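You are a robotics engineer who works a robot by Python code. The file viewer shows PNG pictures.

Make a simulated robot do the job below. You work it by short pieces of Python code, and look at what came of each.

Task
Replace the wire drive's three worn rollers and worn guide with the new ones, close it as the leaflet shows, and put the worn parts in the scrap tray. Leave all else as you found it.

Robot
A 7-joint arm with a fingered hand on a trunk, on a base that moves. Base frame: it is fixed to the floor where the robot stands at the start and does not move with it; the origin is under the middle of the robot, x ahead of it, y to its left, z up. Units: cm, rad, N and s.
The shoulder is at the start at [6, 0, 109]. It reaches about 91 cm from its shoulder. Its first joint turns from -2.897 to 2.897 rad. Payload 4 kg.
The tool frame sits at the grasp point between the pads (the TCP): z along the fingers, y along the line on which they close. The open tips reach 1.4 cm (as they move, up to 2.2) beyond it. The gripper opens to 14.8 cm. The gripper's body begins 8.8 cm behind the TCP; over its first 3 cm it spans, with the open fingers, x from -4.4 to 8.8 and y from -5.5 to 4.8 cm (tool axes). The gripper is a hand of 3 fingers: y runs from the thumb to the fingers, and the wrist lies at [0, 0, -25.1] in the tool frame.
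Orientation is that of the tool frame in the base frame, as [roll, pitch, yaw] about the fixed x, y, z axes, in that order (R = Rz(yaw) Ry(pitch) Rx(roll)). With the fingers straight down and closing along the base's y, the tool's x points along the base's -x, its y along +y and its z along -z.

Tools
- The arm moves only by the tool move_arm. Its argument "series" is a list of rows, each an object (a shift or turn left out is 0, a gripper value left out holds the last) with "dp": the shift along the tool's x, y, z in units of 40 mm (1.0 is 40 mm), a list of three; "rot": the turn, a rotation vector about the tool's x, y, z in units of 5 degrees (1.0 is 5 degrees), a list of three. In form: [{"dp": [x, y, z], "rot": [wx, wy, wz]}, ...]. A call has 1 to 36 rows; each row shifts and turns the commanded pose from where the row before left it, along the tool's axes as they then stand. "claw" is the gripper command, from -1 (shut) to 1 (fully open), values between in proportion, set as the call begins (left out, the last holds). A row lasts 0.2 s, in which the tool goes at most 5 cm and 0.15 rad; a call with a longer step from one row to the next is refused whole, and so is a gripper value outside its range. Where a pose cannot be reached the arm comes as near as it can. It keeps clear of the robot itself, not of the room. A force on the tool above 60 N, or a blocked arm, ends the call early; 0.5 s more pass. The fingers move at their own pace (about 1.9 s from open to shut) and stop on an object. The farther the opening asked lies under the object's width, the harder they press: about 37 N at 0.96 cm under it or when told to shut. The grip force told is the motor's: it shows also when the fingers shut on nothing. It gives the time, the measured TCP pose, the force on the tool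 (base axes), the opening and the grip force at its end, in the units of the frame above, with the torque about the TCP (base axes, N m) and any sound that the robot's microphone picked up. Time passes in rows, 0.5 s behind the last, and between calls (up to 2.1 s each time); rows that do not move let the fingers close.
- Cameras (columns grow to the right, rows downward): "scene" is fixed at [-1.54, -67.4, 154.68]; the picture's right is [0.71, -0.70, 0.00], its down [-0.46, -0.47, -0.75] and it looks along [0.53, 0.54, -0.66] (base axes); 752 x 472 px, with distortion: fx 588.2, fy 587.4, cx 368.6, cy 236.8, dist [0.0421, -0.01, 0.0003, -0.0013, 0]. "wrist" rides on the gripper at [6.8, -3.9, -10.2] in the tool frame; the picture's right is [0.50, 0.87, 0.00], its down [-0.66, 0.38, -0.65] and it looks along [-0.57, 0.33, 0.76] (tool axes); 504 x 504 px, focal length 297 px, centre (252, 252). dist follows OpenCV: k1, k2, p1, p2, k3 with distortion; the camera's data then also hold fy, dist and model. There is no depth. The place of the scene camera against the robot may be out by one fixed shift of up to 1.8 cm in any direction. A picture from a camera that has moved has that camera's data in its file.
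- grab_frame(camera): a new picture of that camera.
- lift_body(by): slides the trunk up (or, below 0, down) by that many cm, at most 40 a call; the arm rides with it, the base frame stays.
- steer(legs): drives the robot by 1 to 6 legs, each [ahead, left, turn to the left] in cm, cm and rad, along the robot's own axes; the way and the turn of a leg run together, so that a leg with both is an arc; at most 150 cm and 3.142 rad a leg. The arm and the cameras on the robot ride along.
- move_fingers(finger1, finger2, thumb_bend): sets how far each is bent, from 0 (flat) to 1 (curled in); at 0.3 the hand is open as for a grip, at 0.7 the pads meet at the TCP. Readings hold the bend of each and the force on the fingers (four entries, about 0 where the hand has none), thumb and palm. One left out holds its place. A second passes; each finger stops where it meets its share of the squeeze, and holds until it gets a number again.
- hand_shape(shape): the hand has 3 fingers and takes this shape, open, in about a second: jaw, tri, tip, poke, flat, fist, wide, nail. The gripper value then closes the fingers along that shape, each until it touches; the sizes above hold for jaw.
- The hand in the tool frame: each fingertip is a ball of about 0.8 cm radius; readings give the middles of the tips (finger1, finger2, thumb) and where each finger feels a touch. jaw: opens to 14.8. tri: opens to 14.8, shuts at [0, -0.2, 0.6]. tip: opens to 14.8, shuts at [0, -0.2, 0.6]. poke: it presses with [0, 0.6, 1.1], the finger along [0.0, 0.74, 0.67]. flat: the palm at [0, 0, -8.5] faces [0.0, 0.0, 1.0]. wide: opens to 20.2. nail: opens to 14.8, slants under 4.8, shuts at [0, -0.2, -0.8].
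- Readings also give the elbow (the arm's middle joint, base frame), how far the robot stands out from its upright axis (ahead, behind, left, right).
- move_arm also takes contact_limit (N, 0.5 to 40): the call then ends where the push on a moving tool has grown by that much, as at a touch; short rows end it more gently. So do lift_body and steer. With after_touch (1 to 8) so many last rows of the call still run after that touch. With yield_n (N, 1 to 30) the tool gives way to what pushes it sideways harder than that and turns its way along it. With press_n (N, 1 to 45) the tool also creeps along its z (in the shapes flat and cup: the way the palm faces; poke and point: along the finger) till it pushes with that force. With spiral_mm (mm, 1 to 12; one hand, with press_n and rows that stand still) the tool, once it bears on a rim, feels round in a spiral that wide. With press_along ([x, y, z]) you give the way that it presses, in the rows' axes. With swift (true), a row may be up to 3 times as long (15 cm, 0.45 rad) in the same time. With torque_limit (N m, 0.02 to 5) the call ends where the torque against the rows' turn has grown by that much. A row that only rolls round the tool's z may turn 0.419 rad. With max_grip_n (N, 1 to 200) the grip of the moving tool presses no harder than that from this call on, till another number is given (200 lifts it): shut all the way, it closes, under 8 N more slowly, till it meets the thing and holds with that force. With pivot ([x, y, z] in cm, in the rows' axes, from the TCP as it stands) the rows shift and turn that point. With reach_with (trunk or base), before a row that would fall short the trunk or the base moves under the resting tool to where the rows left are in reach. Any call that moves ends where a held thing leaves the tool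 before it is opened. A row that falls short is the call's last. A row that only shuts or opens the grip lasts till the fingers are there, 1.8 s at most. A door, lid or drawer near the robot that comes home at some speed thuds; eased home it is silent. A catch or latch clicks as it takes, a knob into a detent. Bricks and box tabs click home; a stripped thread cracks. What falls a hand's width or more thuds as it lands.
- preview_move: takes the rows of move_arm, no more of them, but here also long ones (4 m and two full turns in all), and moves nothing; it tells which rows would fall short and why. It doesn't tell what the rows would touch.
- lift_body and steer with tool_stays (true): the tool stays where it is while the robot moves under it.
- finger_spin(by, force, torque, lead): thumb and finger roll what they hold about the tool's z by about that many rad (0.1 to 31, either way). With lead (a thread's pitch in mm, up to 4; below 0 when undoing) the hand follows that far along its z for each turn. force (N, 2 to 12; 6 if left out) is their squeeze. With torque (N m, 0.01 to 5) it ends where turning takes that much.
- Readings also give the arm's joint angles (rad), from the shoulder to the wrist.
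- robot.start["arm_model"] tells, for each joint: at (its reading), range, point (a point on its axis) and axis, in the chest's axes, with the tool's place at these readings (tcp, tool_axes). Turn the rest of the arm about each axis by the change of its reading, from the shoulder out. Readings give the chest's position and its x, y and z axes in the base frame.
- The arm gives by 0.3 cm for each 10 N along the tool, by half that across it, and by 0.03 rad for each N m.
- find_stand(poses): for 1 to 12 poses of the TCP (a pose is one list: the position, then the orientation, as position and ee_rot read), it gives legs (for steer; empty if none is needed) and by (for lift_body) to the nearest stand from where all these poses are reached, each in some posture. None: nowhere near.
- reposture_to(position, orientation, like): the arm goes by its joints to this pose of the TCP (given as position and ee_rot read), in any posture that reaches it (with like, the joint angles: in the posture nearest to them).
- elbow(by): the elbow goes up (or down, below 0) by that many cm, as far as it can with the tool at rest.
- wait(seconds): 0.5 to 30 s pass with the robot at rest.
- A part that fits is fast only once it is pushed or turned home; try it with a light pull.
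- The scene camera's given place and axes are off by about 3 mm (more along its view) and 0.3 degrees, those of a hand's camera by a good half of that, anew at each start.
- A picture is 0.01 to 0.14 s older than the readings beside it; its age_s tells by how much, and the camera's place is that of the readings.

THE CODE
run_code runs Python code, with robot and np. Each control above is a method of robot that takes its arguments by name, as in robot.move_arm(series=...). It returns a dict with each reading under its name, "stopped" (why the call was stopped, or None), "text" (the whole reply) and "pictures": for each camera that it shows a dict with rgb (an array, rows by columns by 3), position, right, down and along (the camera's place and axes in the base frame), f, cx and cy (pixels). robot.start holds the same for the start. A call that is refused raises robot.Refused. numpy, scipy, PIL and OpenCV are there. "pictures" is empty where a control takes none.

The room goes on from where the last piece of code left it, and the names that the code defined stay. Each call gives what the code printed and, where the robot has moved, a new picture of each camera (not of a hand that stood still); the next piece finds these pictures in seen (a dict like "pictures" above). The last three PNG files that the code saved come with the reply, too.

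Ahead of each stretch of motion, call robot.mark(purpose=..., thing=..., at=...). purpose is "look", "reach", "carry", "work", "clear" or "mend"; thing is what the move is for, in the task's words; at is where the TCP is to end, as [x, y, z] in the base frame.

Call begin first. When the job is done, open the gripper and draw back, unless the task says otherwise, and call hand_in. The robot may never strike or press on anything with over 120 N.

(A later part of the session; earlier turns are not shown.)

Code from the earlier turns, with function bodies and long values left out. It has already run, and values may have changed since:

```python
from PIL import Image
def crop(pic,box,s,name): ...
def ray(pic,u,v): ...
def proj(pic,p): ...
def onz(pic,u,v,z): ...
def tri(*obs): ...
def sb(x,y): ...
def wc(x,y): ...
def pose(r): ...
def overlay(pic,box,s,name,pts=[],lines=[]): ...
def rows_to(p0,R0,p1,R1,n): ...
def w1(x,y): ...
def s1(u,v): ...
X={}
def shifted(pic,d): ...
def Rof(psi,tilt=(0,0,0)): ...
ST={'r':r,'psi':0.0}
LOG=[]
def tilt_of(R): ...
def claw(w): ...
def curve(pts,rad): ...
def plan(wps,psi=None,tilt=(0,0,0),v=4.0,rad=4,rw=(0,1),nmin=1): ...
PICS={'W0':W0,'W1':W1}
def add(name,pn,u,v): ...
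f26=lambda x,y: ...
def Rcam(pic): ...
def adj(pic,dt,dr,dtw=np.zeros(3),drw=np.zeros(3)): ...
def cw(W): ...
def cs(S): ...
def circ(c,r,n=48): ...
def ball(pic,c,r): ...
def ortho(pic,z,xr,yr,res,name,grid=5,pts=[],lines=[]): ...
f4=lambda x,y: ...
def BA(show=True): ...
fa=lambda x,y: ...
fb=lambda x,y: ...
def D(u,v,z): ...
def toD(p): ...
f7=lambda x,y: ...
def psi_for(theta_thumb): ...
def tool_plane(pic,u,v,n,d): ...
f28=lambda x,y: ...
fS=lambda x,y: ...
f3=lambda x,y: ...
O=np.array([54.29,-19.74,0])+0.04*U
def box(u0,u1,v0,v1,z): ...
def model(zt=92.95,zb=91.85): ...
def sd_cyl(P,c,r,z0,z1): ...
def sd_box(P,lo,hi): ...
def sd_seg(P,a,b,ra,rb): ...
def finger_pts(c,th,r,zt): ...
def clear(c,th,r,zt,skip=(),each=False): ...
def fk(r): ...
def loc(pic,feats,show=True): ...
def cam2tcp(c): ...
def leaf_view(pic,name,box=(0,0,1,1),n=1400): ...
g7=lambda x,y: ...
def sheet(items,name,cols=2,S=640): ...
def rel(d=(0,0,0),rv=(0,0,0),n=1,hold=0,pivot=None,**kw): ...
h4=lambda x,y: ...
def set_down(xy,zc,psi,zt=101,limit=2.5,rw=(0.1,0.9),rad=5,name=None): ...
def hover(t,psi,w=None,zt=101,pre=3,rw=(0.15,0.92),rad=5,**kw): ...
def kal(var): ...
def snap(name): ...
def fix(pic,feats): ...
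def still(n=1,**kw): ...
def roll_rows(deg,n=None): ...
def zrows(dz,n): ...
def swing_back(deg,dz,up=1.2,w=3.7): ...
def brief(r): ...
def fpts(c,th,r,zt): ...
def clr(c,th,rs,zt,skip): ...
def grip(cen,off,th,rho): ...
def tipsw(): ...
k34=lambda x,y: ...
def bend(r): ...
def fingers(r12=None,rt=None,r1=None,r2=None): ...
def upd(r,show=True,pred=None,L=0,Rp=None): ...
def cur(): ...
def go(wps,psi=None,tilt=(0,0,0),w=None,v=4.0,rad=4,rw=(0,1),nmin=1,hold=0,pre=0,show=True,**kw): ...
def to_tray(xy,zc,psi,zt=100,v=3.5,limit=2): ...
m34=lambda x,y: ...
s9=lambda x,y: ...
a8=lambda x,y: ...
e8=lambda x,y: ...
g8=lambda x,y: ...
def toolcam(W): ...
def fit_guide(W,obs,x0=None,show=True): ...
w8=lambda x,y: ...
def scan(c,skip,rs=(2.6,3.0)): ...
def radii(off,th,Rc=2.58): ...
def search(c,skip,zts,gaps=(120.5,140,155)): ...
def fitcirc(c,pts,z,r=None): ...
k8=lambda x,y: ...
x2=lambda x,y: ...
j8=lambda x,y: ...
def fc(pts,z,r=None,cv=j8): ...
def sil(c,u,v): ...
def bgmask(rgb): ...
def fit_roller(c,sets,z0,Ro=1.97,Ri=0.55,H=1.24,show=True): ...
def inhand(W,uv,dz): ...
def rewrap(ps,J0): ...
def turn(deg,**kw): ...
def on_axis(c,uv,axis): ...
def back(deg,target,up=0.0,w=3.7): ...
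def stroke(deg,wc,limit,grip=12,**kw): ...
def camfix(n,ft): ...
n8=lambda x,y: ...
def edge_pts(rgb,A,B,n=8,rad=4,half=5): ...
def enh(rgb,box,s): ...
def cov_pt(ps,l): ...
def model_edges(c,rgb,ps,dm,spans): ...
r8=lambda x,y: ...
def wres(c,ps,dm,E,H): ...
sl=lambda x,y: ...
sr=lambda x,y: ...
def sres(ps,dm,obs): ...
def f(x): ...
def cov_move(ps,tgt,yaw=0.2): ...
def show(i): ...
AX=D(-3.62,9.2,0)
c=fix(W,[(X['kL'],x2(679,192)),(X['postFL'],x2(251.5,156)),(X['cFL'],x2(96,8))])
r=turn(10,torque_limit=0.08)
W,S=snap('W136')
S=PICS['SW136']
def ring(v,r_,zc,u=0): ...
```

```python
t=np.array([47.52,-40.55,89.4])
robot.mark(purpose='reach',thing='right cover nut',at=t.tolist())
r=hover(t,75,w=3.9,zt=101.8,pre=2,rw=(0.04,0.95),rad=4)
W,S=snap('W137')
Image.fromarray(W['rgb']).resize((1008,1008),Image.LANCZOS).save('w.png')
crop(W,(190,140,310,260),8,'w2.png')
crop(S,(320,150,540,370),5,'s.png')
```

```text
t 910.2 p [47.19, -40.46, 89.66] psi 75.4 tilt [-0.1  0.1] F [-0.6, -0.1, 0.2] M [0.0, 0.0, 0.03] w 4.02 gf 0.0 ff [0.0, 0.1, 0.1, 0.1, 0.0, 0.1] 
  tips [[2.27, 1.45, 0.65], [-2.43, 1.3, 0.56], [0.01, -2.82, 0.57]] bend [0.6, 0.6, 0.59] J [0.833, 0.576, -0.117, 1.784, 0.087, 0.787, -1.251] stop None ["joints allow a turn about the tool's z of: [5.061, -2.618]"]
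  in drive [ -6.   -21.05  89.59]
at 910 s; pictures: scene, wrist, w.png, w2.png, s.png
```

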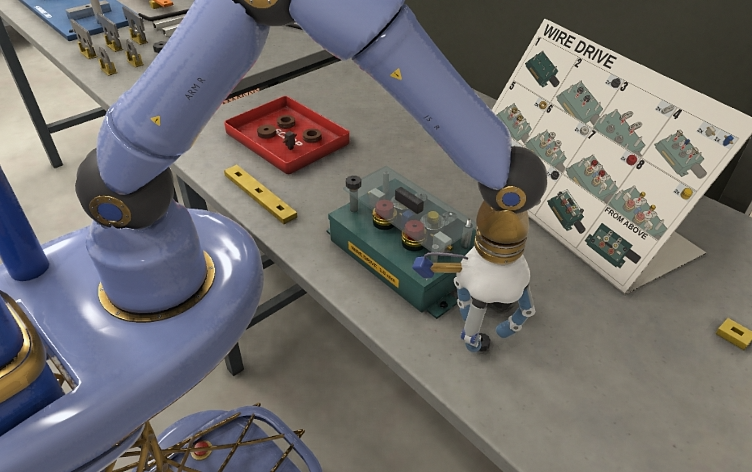

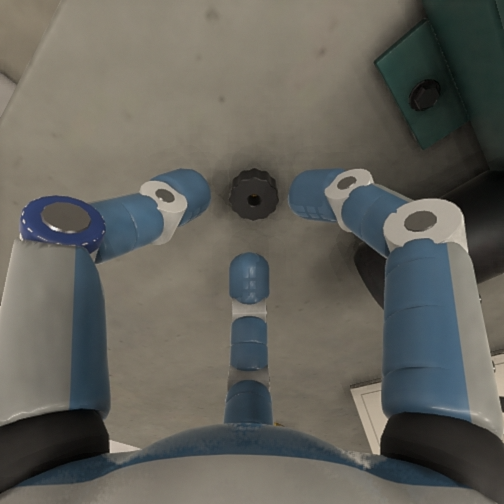

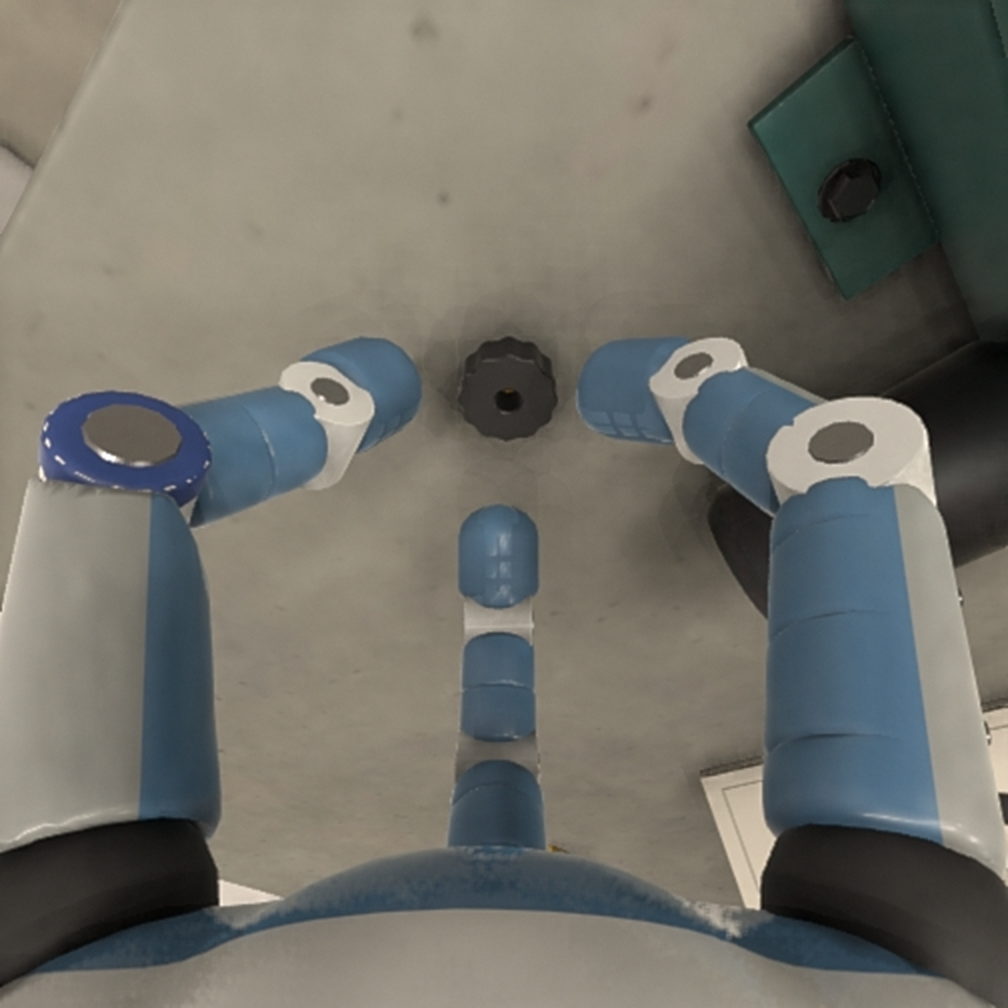

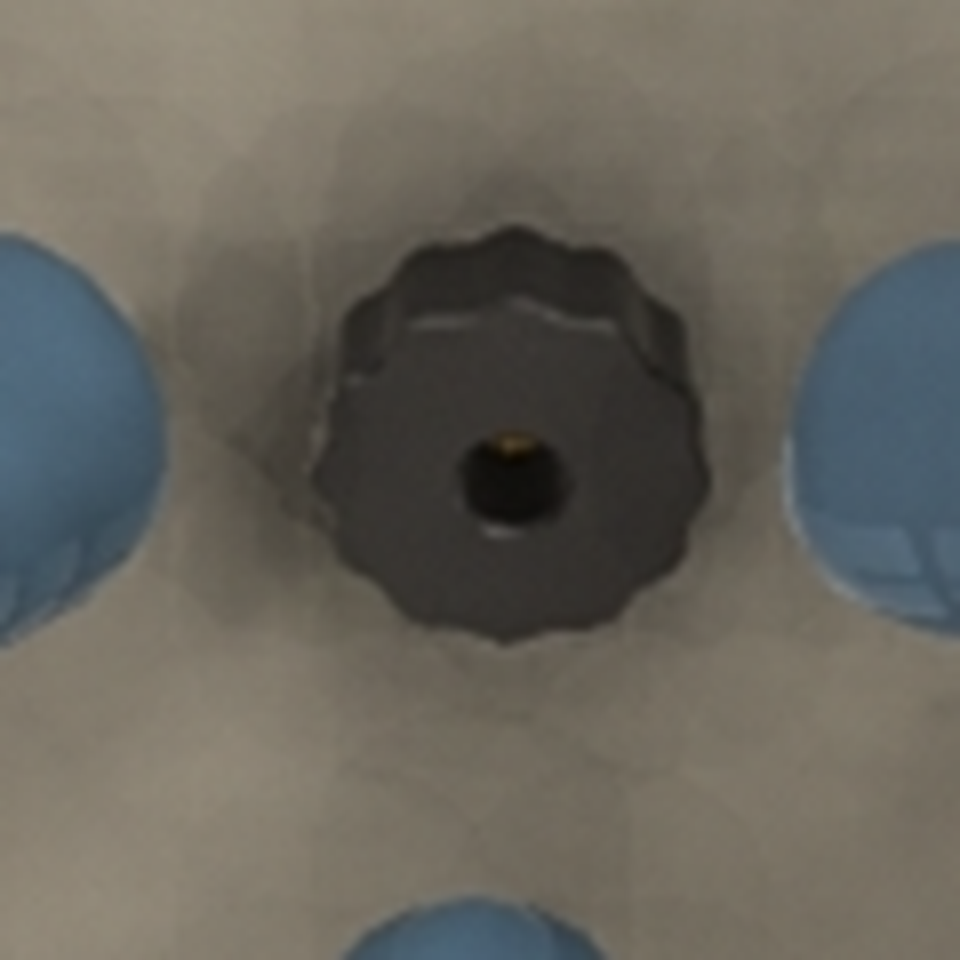

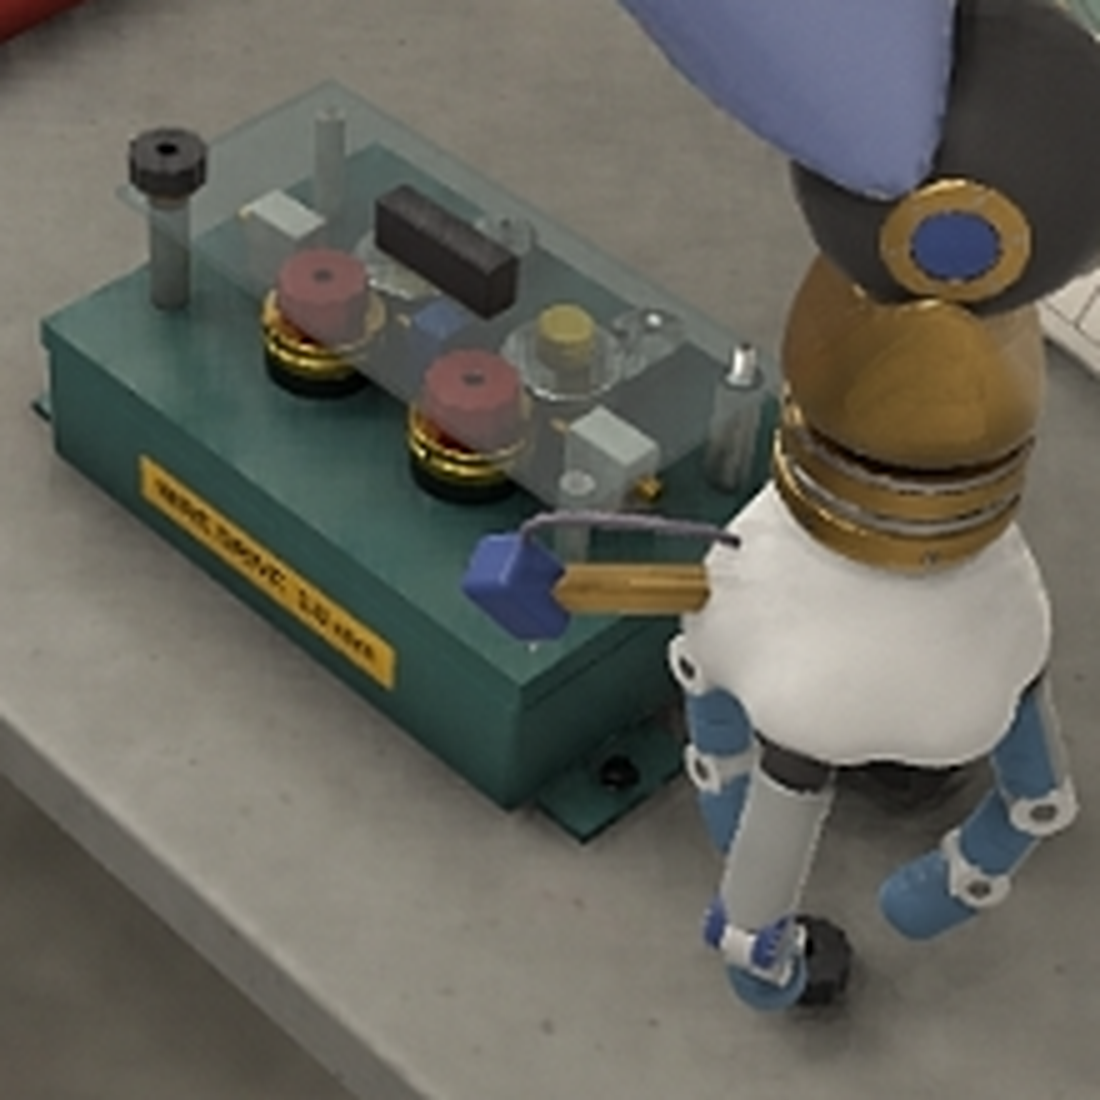

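```python
c=cw(W);p,R=cam2tcp(c);k=lambda a,b:(190+a/8-.5,140+b/8-.5)
for z in (86.4,86.5,86.6): print(z,onz(c,*k(514,481),z).round(2),np.linalg.norm(onz(c,*k(315,475),z)-onz(c,*k(711,483),z)).round(3),p.round(2))
zt=p[2]-3.0;N=onz(c,*k(514,481),zt);d=N-p;d[2]=-2.8;print(d)
robot.mark(purpose='reach',thing='right cover nut',at=(ST['c']+d).round(1).tolist())
r=go(ST['c']+d,v=1.0,contact_limit=3)
if r['stopped'] is None or ST['p'][2]<86.85:
    r=still(4,claw=claw(1.4),max_grip_n=12)
W,S=snap('W138')
crop(W,(190,160,310,280),8,'w.png')
```

```text
86.4 [ 47.65 -40.45  86.4 ] 2.554 [ 47.29 -40.44  89.56]
86.5 [ 47.61 -40.41  86.5 ] 2.535 [ 47.29 -40.44  89.56]
86.6 [ 47.56 -40.37  86.6 ] 2.516 [ 47.29 -40.44  89.56]
[ 0.29497342  0.05895105 -2.8       ]
t 911.7 p [47.38, -40.53, 86.81] psi 75.4 tilt [-0.1  0.1] F [-0.9, -0.4, -0.6] M [-0.03, -0.03, 0.0] w 4.02 gf 0.1 ff [0.0, 0.0, 0.1, 0.0, 0.1, 0.0] 
  tips [[2.27, 1.45, 0.65], [-2.43, 1.3, 0.56], [0.01, -2.82, 0.57]] bend [0.6, 0.6, 0.59] J [0.838, 0.632, -0.11, 1.789, 0.094, 0.726, -1.253] stop None ["joints allow a turn about the tool's z of: [5.061, -2.618]"]
  in drive [ -5.83 -21.13  86.78]
t 913.2 p [47.38, -40.53, 86.8] psi 75.4 tilt [-0.1  0.1] F [0.3, 0.4, -0.6] M [-0.01, 0.0, 0.02] w 2.43 gf 12.2 ff [9.2, 9.5, 0.1, 0.0, 8.5, 0.1] 
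  tips [[1.65, 0.84, 0.5], [-1.63, 0.81, 0.49], [0.04, -1.74, 0.55]] bend [0.65, 0.65, 0.64] J [0.836, 0.632, -0.11, 1.789, 0.094, 0.726, -1.253] stop None ['mean force: [-0.07, 0.19, -0.07]', 'touch: [[1.1, 0.76, 0.48], [-1.06, 0.56, 0.51], [0.08, -1.24, 0.48]]', "joints allow a turn about the tool's z of: [5.061, -2.618]"]
at 913 s; pictures: scene, wrist, w.png
```

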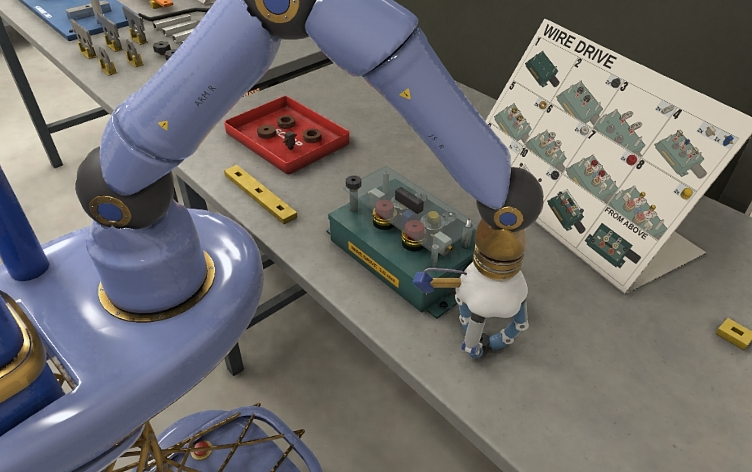

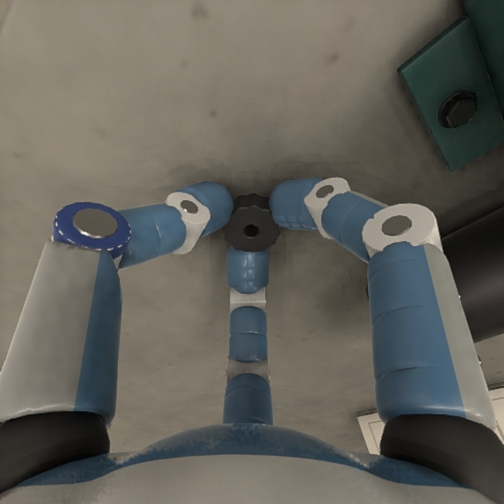

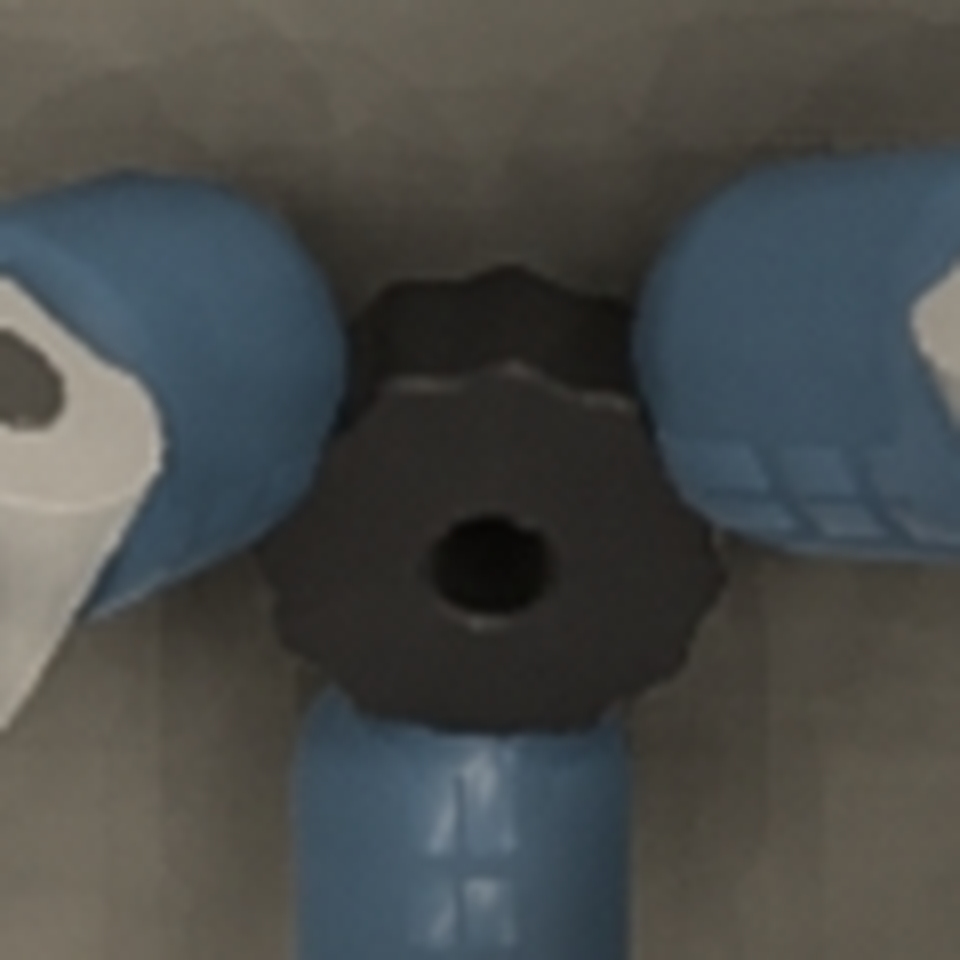

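```python
t=D(3.58,-9.18,99.8)
robot.mark(purpose='carry',thing='right cover nut',at=D(3.58,-9.18,97.5).round(1).tolist())
r=hover(t,-35,zt=101.2,pre=0,rw=(0.08,0.92),rad=4)
W,S=snap('W139')
Image.fromarray(W['rgb']).resize((1008,1008),Image.LANCZOS).save('w.png')
crop(W,(190,160,310,280),8,'w2.png')
```

```text
t 917.1 p [57.61, -29.01, 99.75] psi -34.4 tilt [-0.1  0.1] F [0.4, 0.1, 0.1] M [0.02, -0.01, 0.0] w 2.38 gf 11.7 ff [9.4, 9.6, 0.1, 0.0, 8.6, 0.0] 
  tips [[1.65, 0.84, 0.5], [-1.51, 0.96, 0.43], [0.04, -1.74, 0.55]] bend [0.65, 0.65, 0.64] J [0.85, 0.426, 0.335, 1.696, -0.161, 1.049, -2.641] stop None ['touch: [[1.09, 0.75, 0.61], [-1.1, 0.61, 0.47], [0.15, -1.2, 0.51]]', "joints allow a turn about the tool's z of: [6.283, -1.047]"]
  in drive [ 3.74 -9.07 99.71]
at 917 s; pictures: scene, wrist, w.png, w2.png
```

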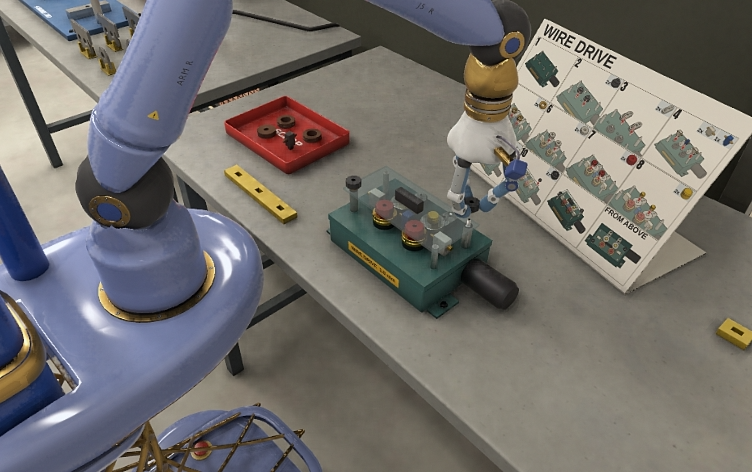

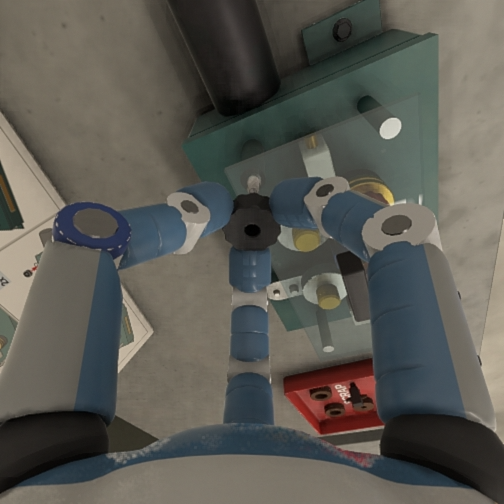

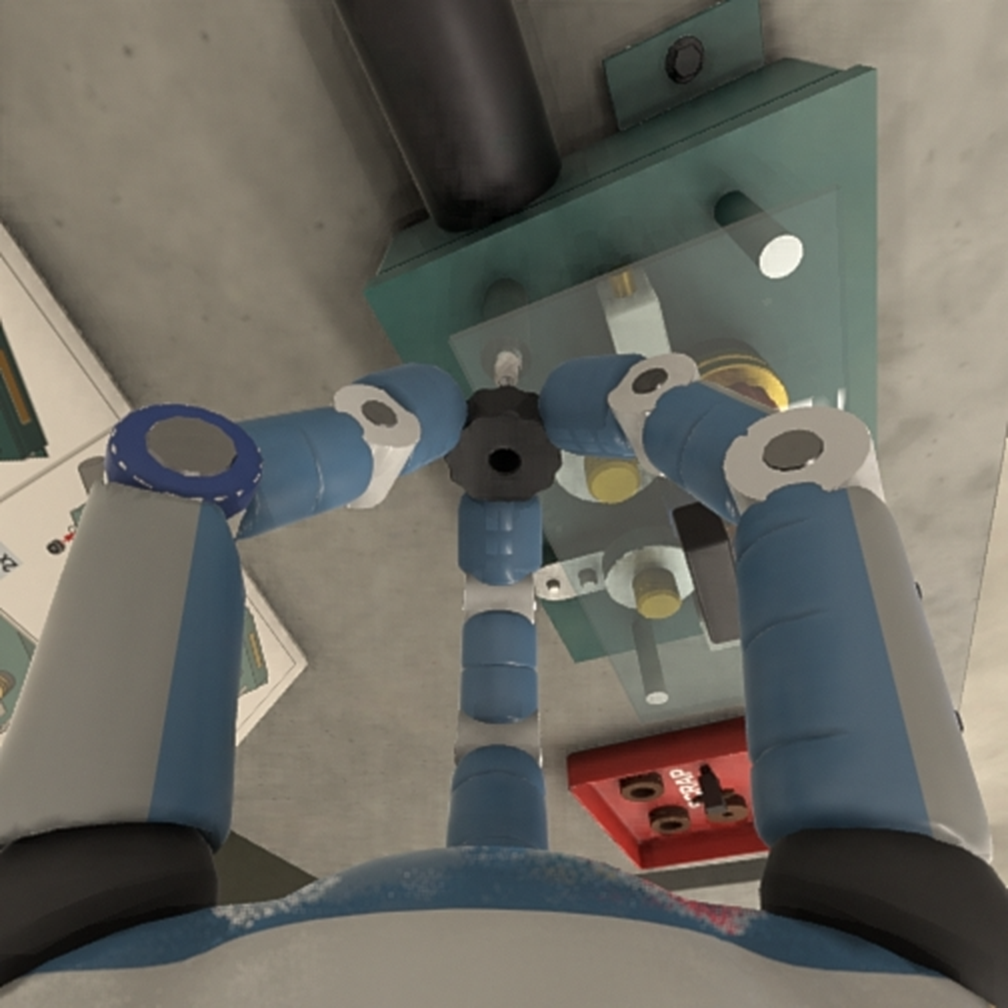

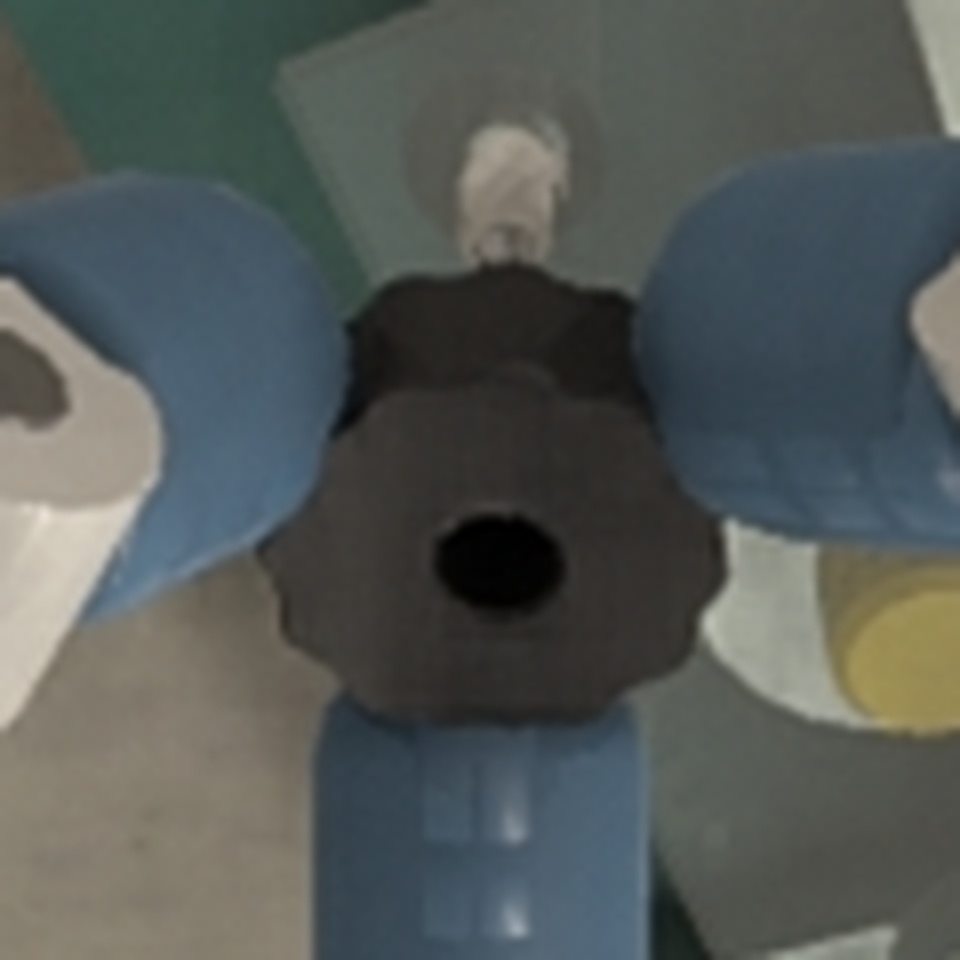

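```python
c=fix(W,[(X['postNR'],x2(781,256)),(X['cNR'],x2(877,69)),(X['cFR'],x2(364,291)),(X['postFL'],x2(656.5,697)),(X['yelL'],x2(658,603)),(D(3.58,-9.18,96.23),j8(504,252)),(D(3.58,-9.18,95.08),j8(505,160))])
p,R=cam2tcp(c)
st=onz(c,*j8(504,252),96.23);pt=onz(c,*j8(505,160),95.08);print('stud',toD(st).round(2),toD(pt).round(2))
for dz in (0.05,0.12,0.2,0.28):
    h=onz(c,*j8(497,563),p[2]-dz);print(dz,toD(h).round(2),'off',(R.T@(h-p)).round(2),'width',np.linalg.norm(onz(c,*j8(259,552),p[2]-dz)-onz(c,*j8(726,570),p[2]-dz)).round(3))
print(tilt_of(R)*57.3)
print([ (R.T@(np.array([0,0,0]))) for _ in [0]][0], np.mean([q['fingertips'] for q in LOG[-2:]],axis=(0,1)))
```

```text
loc [-0.03 -0.09 -0.03] [ 0.18 -0.1  -0.02] res [-0.1 -0.2  0.   0.4 -0.5  0.4 -0.1  0.2  0.5  0.2  0.2 -1.   0.  -0.1]
tcp in drive [ 3.82 -9.14 99.68] was [ 3.78 -9.06 99.71] aim [ 3.72 -9.15 99.73]
stud [ 3.61 -9.13 96.23] [ 3.58 -9.18 95.08]
0.05 [ 3.63 -9.19 99.63] off [0.18 0.08 0.05] width 2.504
0.12 [ 3.65 -9.14 99.56] off [0.14 0.1  0.12] width 2.521
0.2 [ 3.68 -9.08 99.48] off [0.08 0.13 0.2 ] width 2.541
0.28 [ 3.7  -9.03 99.4 ] off [0.03 0.16 0.28] width 2.56
[0.12460395 0.05927616 0.        ]
[0. 0. 0.] [ 0.04       -0.005       0.50333333]
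at 917 s; pictures: none, as the robot has not moved
```

```python
h=onz(c,*j8(497,563),p[2]-0.15)
d=D(3.595,-9.155,0)-h;d[2]=0;print(toD(O+d).round(2))
tp=ST['c']+d+0.4*(p-ST['c'])*0
r=go([[tp[0],tp[1],98.7],[tp[0],tp[1],97.4]],v=0.4,rad=0.3,contact_limit=2.5)
W,S=snap('W140')
Image.fromarray(W['rgb']).resize((1008,1008),Image.LANCZOS).save('w.png')
crop(W,(190,160,310,280),8,'w2.png')
```

```text
[-0.07 -0.04  0.  ]
t 919.4 p [57.45, -29.25, 97.59] psi -34.4 tilt [-0.1  0. ] F [0.3, 0.7, -0.1] M [0.03, 0.02, 0.01] w 2.35 gf 12.4 ff [9.5, 10.4, 0.0, 0.0, 8.5, 0.1] 
  tips [[1.65, 0.84, 0.5], [-1.51, 0.96, 0.43], [0.04, -1.74, 0.55]] bend [0.65, 0.65, 0.64] J [0.85, 0.452, 0.328, 1.728, -0.169, 0.991, -2.634] stop stopped in row 8: the force on the tool changed by as much as was asked; the commanded pose now lies on the row's line, as far along as the tool got ['touch: [[1.12, 0.69, 0.49], [-1.14, 0.65, 0.49], [0.11, -1.22, 0.53]]', "joints allow a turn about the tool's z of: [6.283, -1.047]", "stopped in row 8: the force on the tool changed by as much as was asked; the commanded pose now lies on the row's line, as far along as the tool got"]
  in drive [ 3.6  -9.27 97.56]
at 919 s; pictures: scene, wrist, w.png, w2.png
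```

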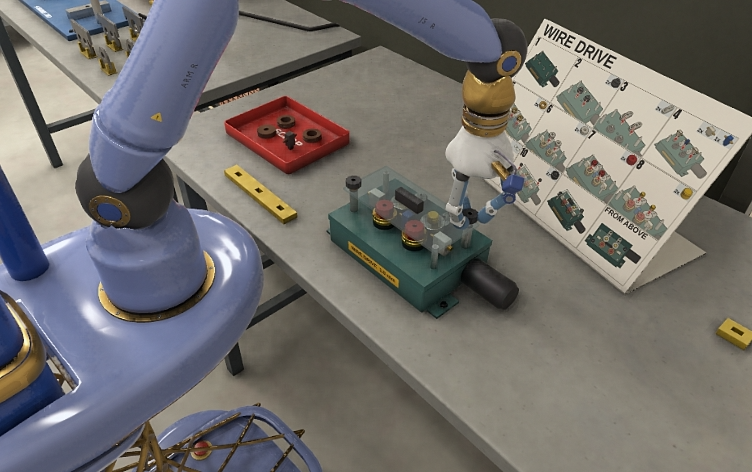

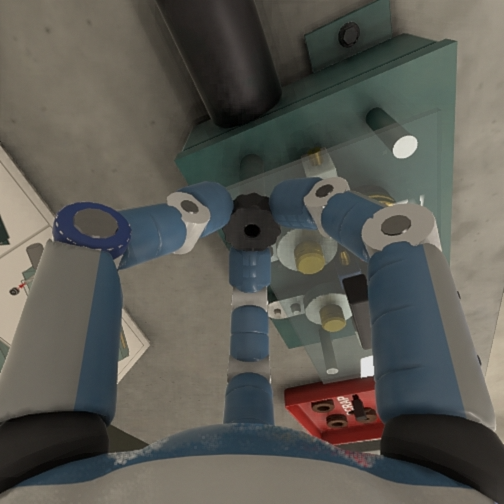

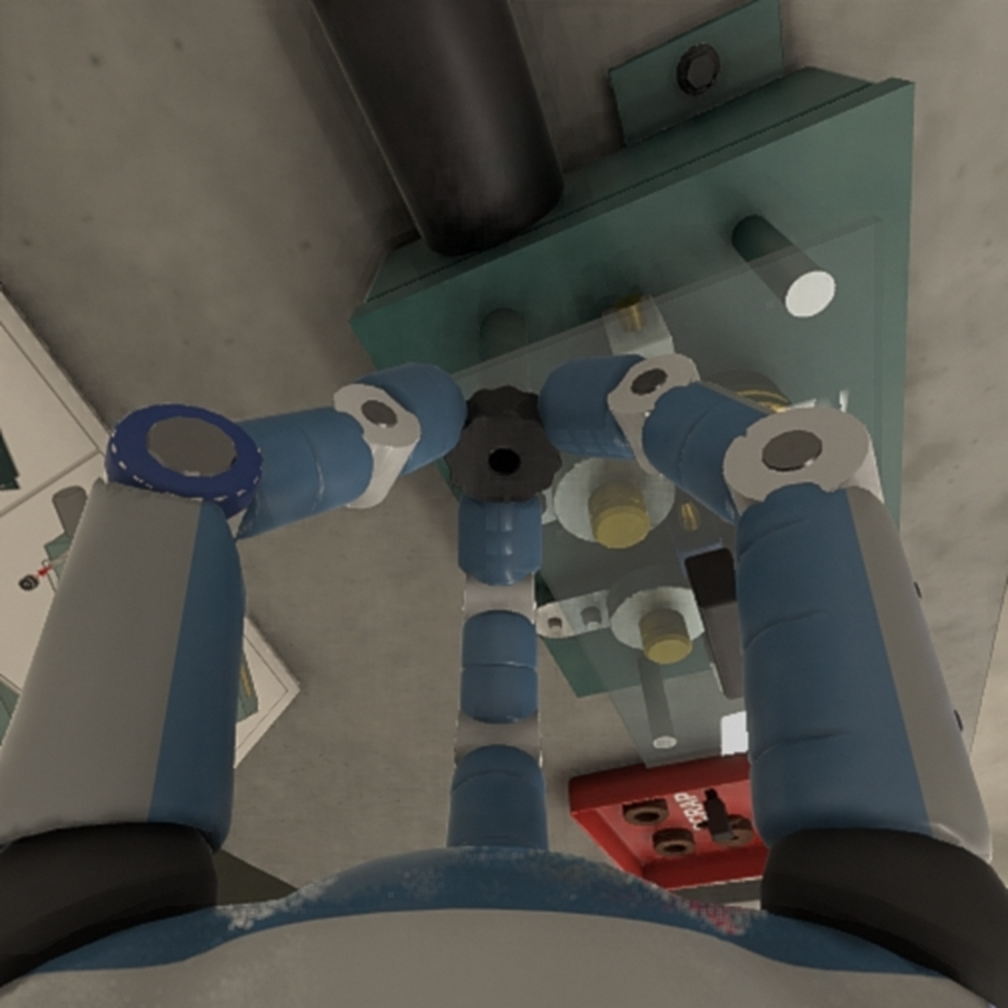

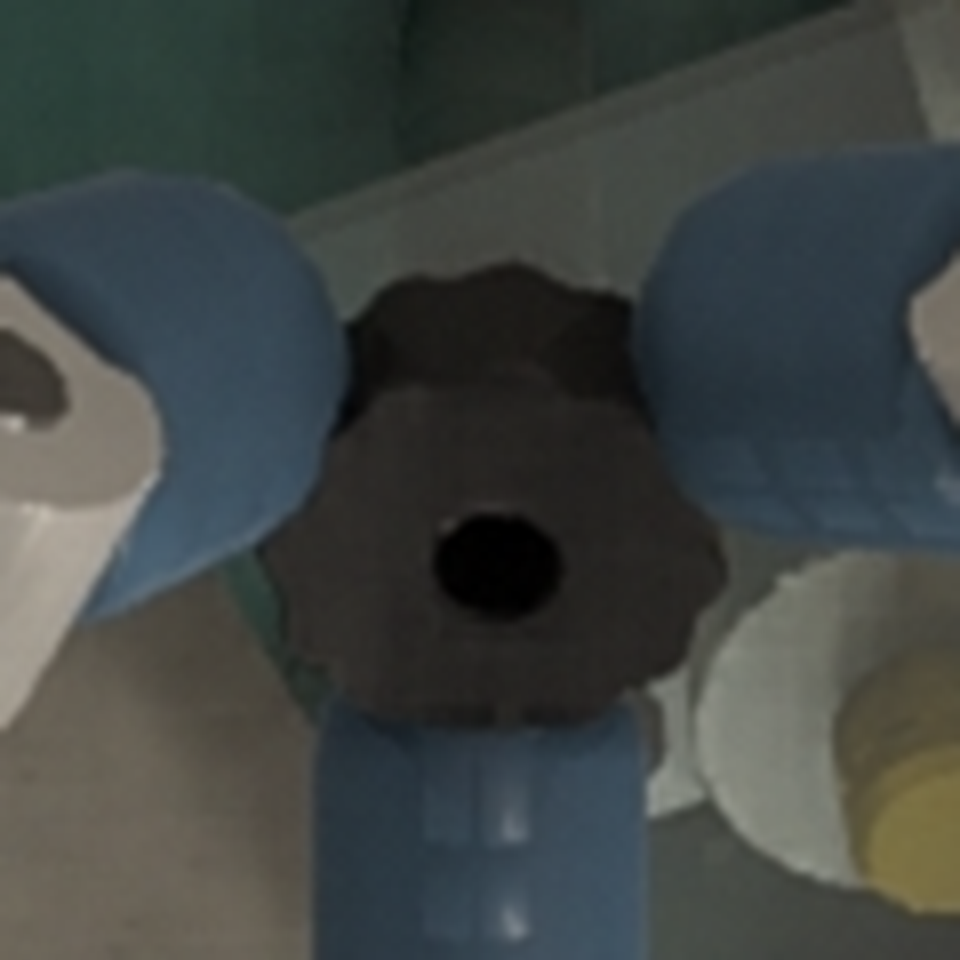

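```python
c=fix(W,[(X['postNR'],x2(810.5,294)),(X['cNR'],x2(914,84)),(X['cFR'],x2(350,321)),(X['postFL'],x2(665,742)),(X['yelL'],x2(668,649))])
p,R=cam2tcp(c);AX=D(3.58,-9.18,0)
q=AX-p;q[2]=0;print(on_axis(c,j8(496,565),AX),(R.T@q)[:2].round(2))
robot.mark(purpose='work',thing='right cover nut',at=D(3.58,-9.18,97.25).round(1).tolist())
r=turn(310,press_n=3,torque_limit=0.15,pivot=[0.08,0.05,0.0])
W,S=snap('W141')
Image.fromarray(W['rgb']).resize((1008,1008),Image.LANCZOS).save('w.png')
crop(W,(190,160,310,280),8,'w2.png')
```

```text
loc [ 0.03  0.04 -0.08] [ 0.03 -0.02  0.02] res [-0.3 -0.7  0.4  0.3  0.1  0.6 -0.3  0.1  0.1 -0.3]
tcp in drive [ 3.72 -9.21 97.64] was [ 3.64 -9.26 97.62] aim [ 3.72 -9.21 97.64]
(97.48, 0.01) [0.1  0.11]
t 923.0 [ 3.55 -9.11 97.46] psi 275 F [1.4, 1.9, 2.6] Mz -0.01 w 2.48 ff [9.3, 11.2, 0.0, 0.0, 9.5, 0.1] None []
at 923 s; pictures: scene, wrist, w.png, w2.png
```

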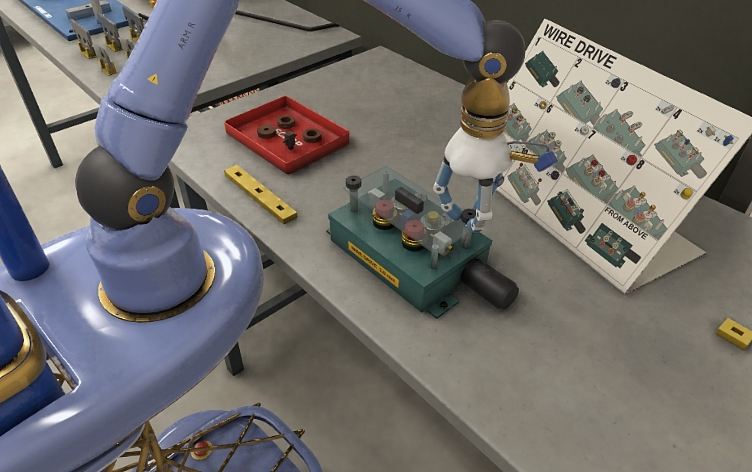

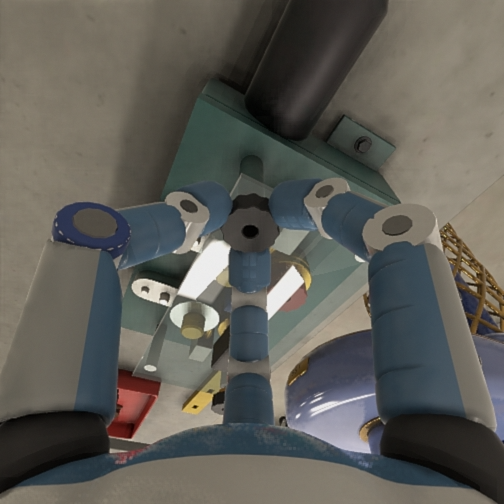

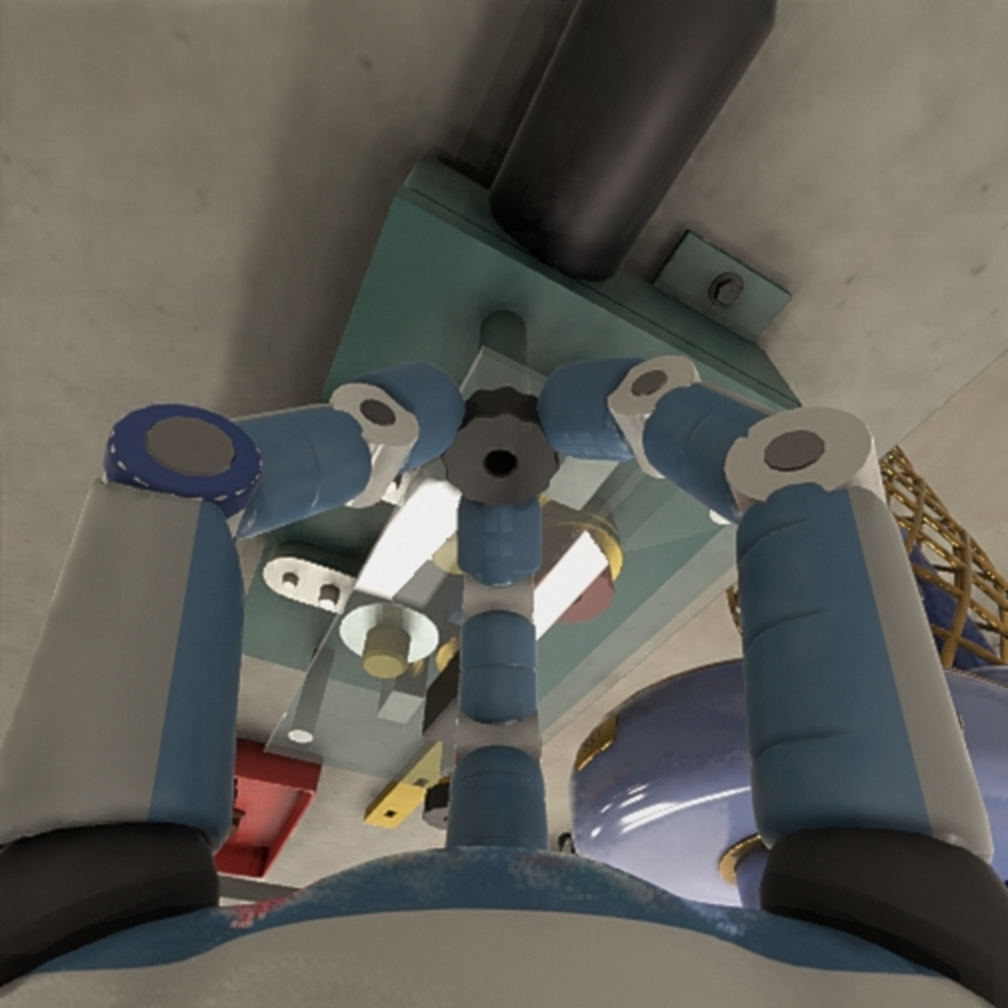

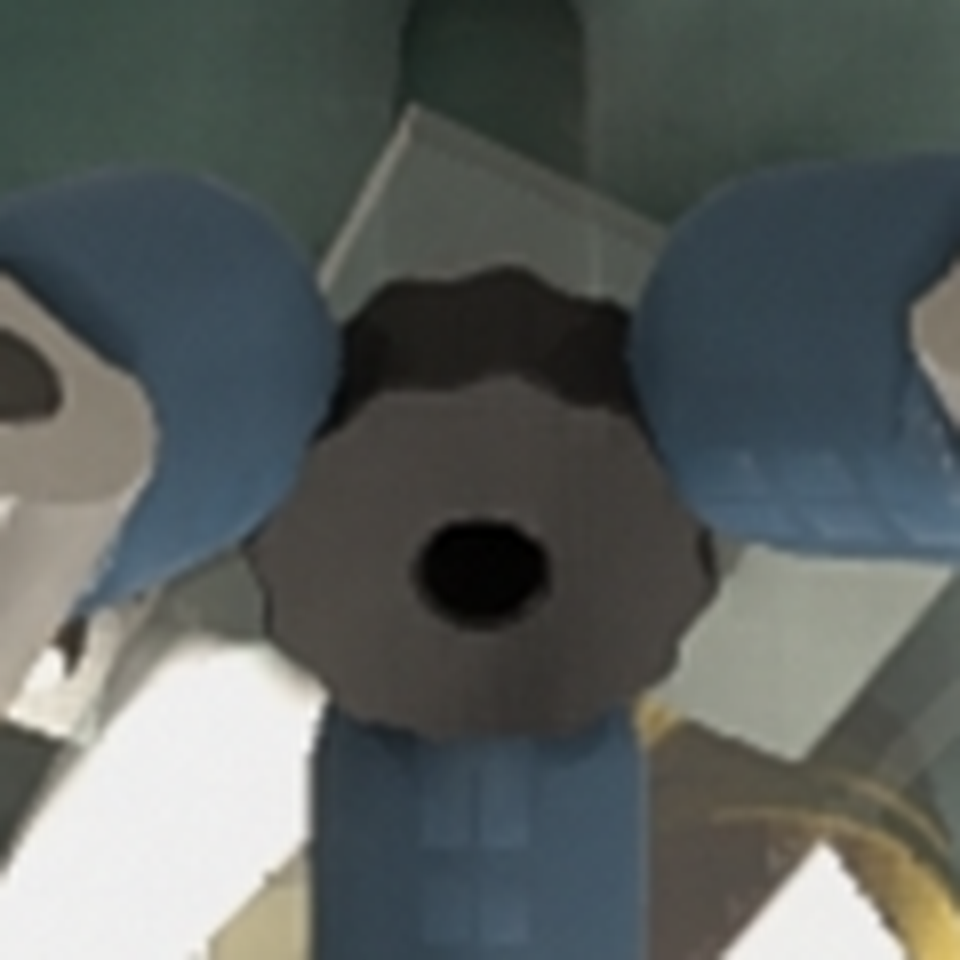

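```python
c=fix(W,[(X['cFR'],x2(395,196)),(X['postFL'],x2(300.5,736)),(X['yelL'],x2(385,662))])
print(on_axis(c,j8(482,572),AX))
T=D(3.61,-9.17,97.38)
for i in range(5):
    r=back(-42-ST['psi'],T,up=0,w=3.3)
    r=stroke(320,1.4,0.15)
    if r['stopped']: break
    if i==1: T=T-np.array([0,0,0.05])
W,S=snap('W142')
Image.fromarray(W['rgb']).resize((1008,1008),Image.LANCZOS).save('w.png')
crop(W,(190,160,310,280),8,'w2.png')
```

```text
loc [-0.03 -0.02 -0.02] [-0.05  0.01  0.05] res [-0.1 -0.1  0.2 -0.4 -0.1  0.4]
tcp in drive [ 3.62 -9.11 97.49] was [ 3.59 -9.1  97.48] aim [ 3.62 -9.11 97.49]
(97.42, 0.01)
t 927.8 [ 3.45 -9.27 97.28] psi -42 F [0.7, -0.2, -0.3] Mz 0.03 w 3.25 ff [0.0, 0.0, 0.1, 0.0, 0.1, 0.0] None []
t 932.8 [ 3.54 -9.25 97.23] psi 278 F [-0.3, -0.1, -0.6] Mz 0.03 w 2.25 ff [6.3, 7.1, 0.0, 0.0, 7.0, 0.0] None []
t 937.9 [ 3.6  -9.1  97.31] psi -42 F [-0.2, -1.0, 0.1] Mz -0.04 w 3.29 ff [0.0, 0.0, 0.0, 0.1, 0.1, 0.0] None []
t 942.9 [ 3.57 -9.25 97.25] psi 278 F [-2.4, 0.7, 0.0] Mz 0.05 w 2.18 ff [7.1, 7.2, 0.0, 0.0, 6.6, 0.0] None []
t 947.9 [ 3.53 -9.18 97.37] psi -42 F [0.0, 0.0, 0.3] Mz -0.02 w 3.39 ff [0.0, 0.0, 0.1, 0.0, 0.0, 0.1] None []
t 953.0 [ 3.67 -9.23 97.12] psi 278 F [-2.1, -0.6, -0.5] Mz 0.0 w 2.31 ff [8.4, 8.2, 0.0, 0.1, 6.2, 0.0] None []
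t 958.0 [ 3.68 -9.21 97.4 ] psi -42 F [0.7, 0.0, -0.5] Mz -0.01 w 3.36 ff [0.0, 0.0, 0.0, 0.0, 0.0, 0.0] None []
t 963.0 [ 3.58 -9.52 97.31] psi 270 F [-1.8, -3.4, -0.4] Mz 0.24 w 2.23 ff [11.5, 15.9, 0.0, 0.1, 9.2, 0.1] stopped in row 19: the torque grew by the amount asked; the commanded pose is now the measured one []
at 963 s; pictures: scene, wrist, w.png, w2.png
```

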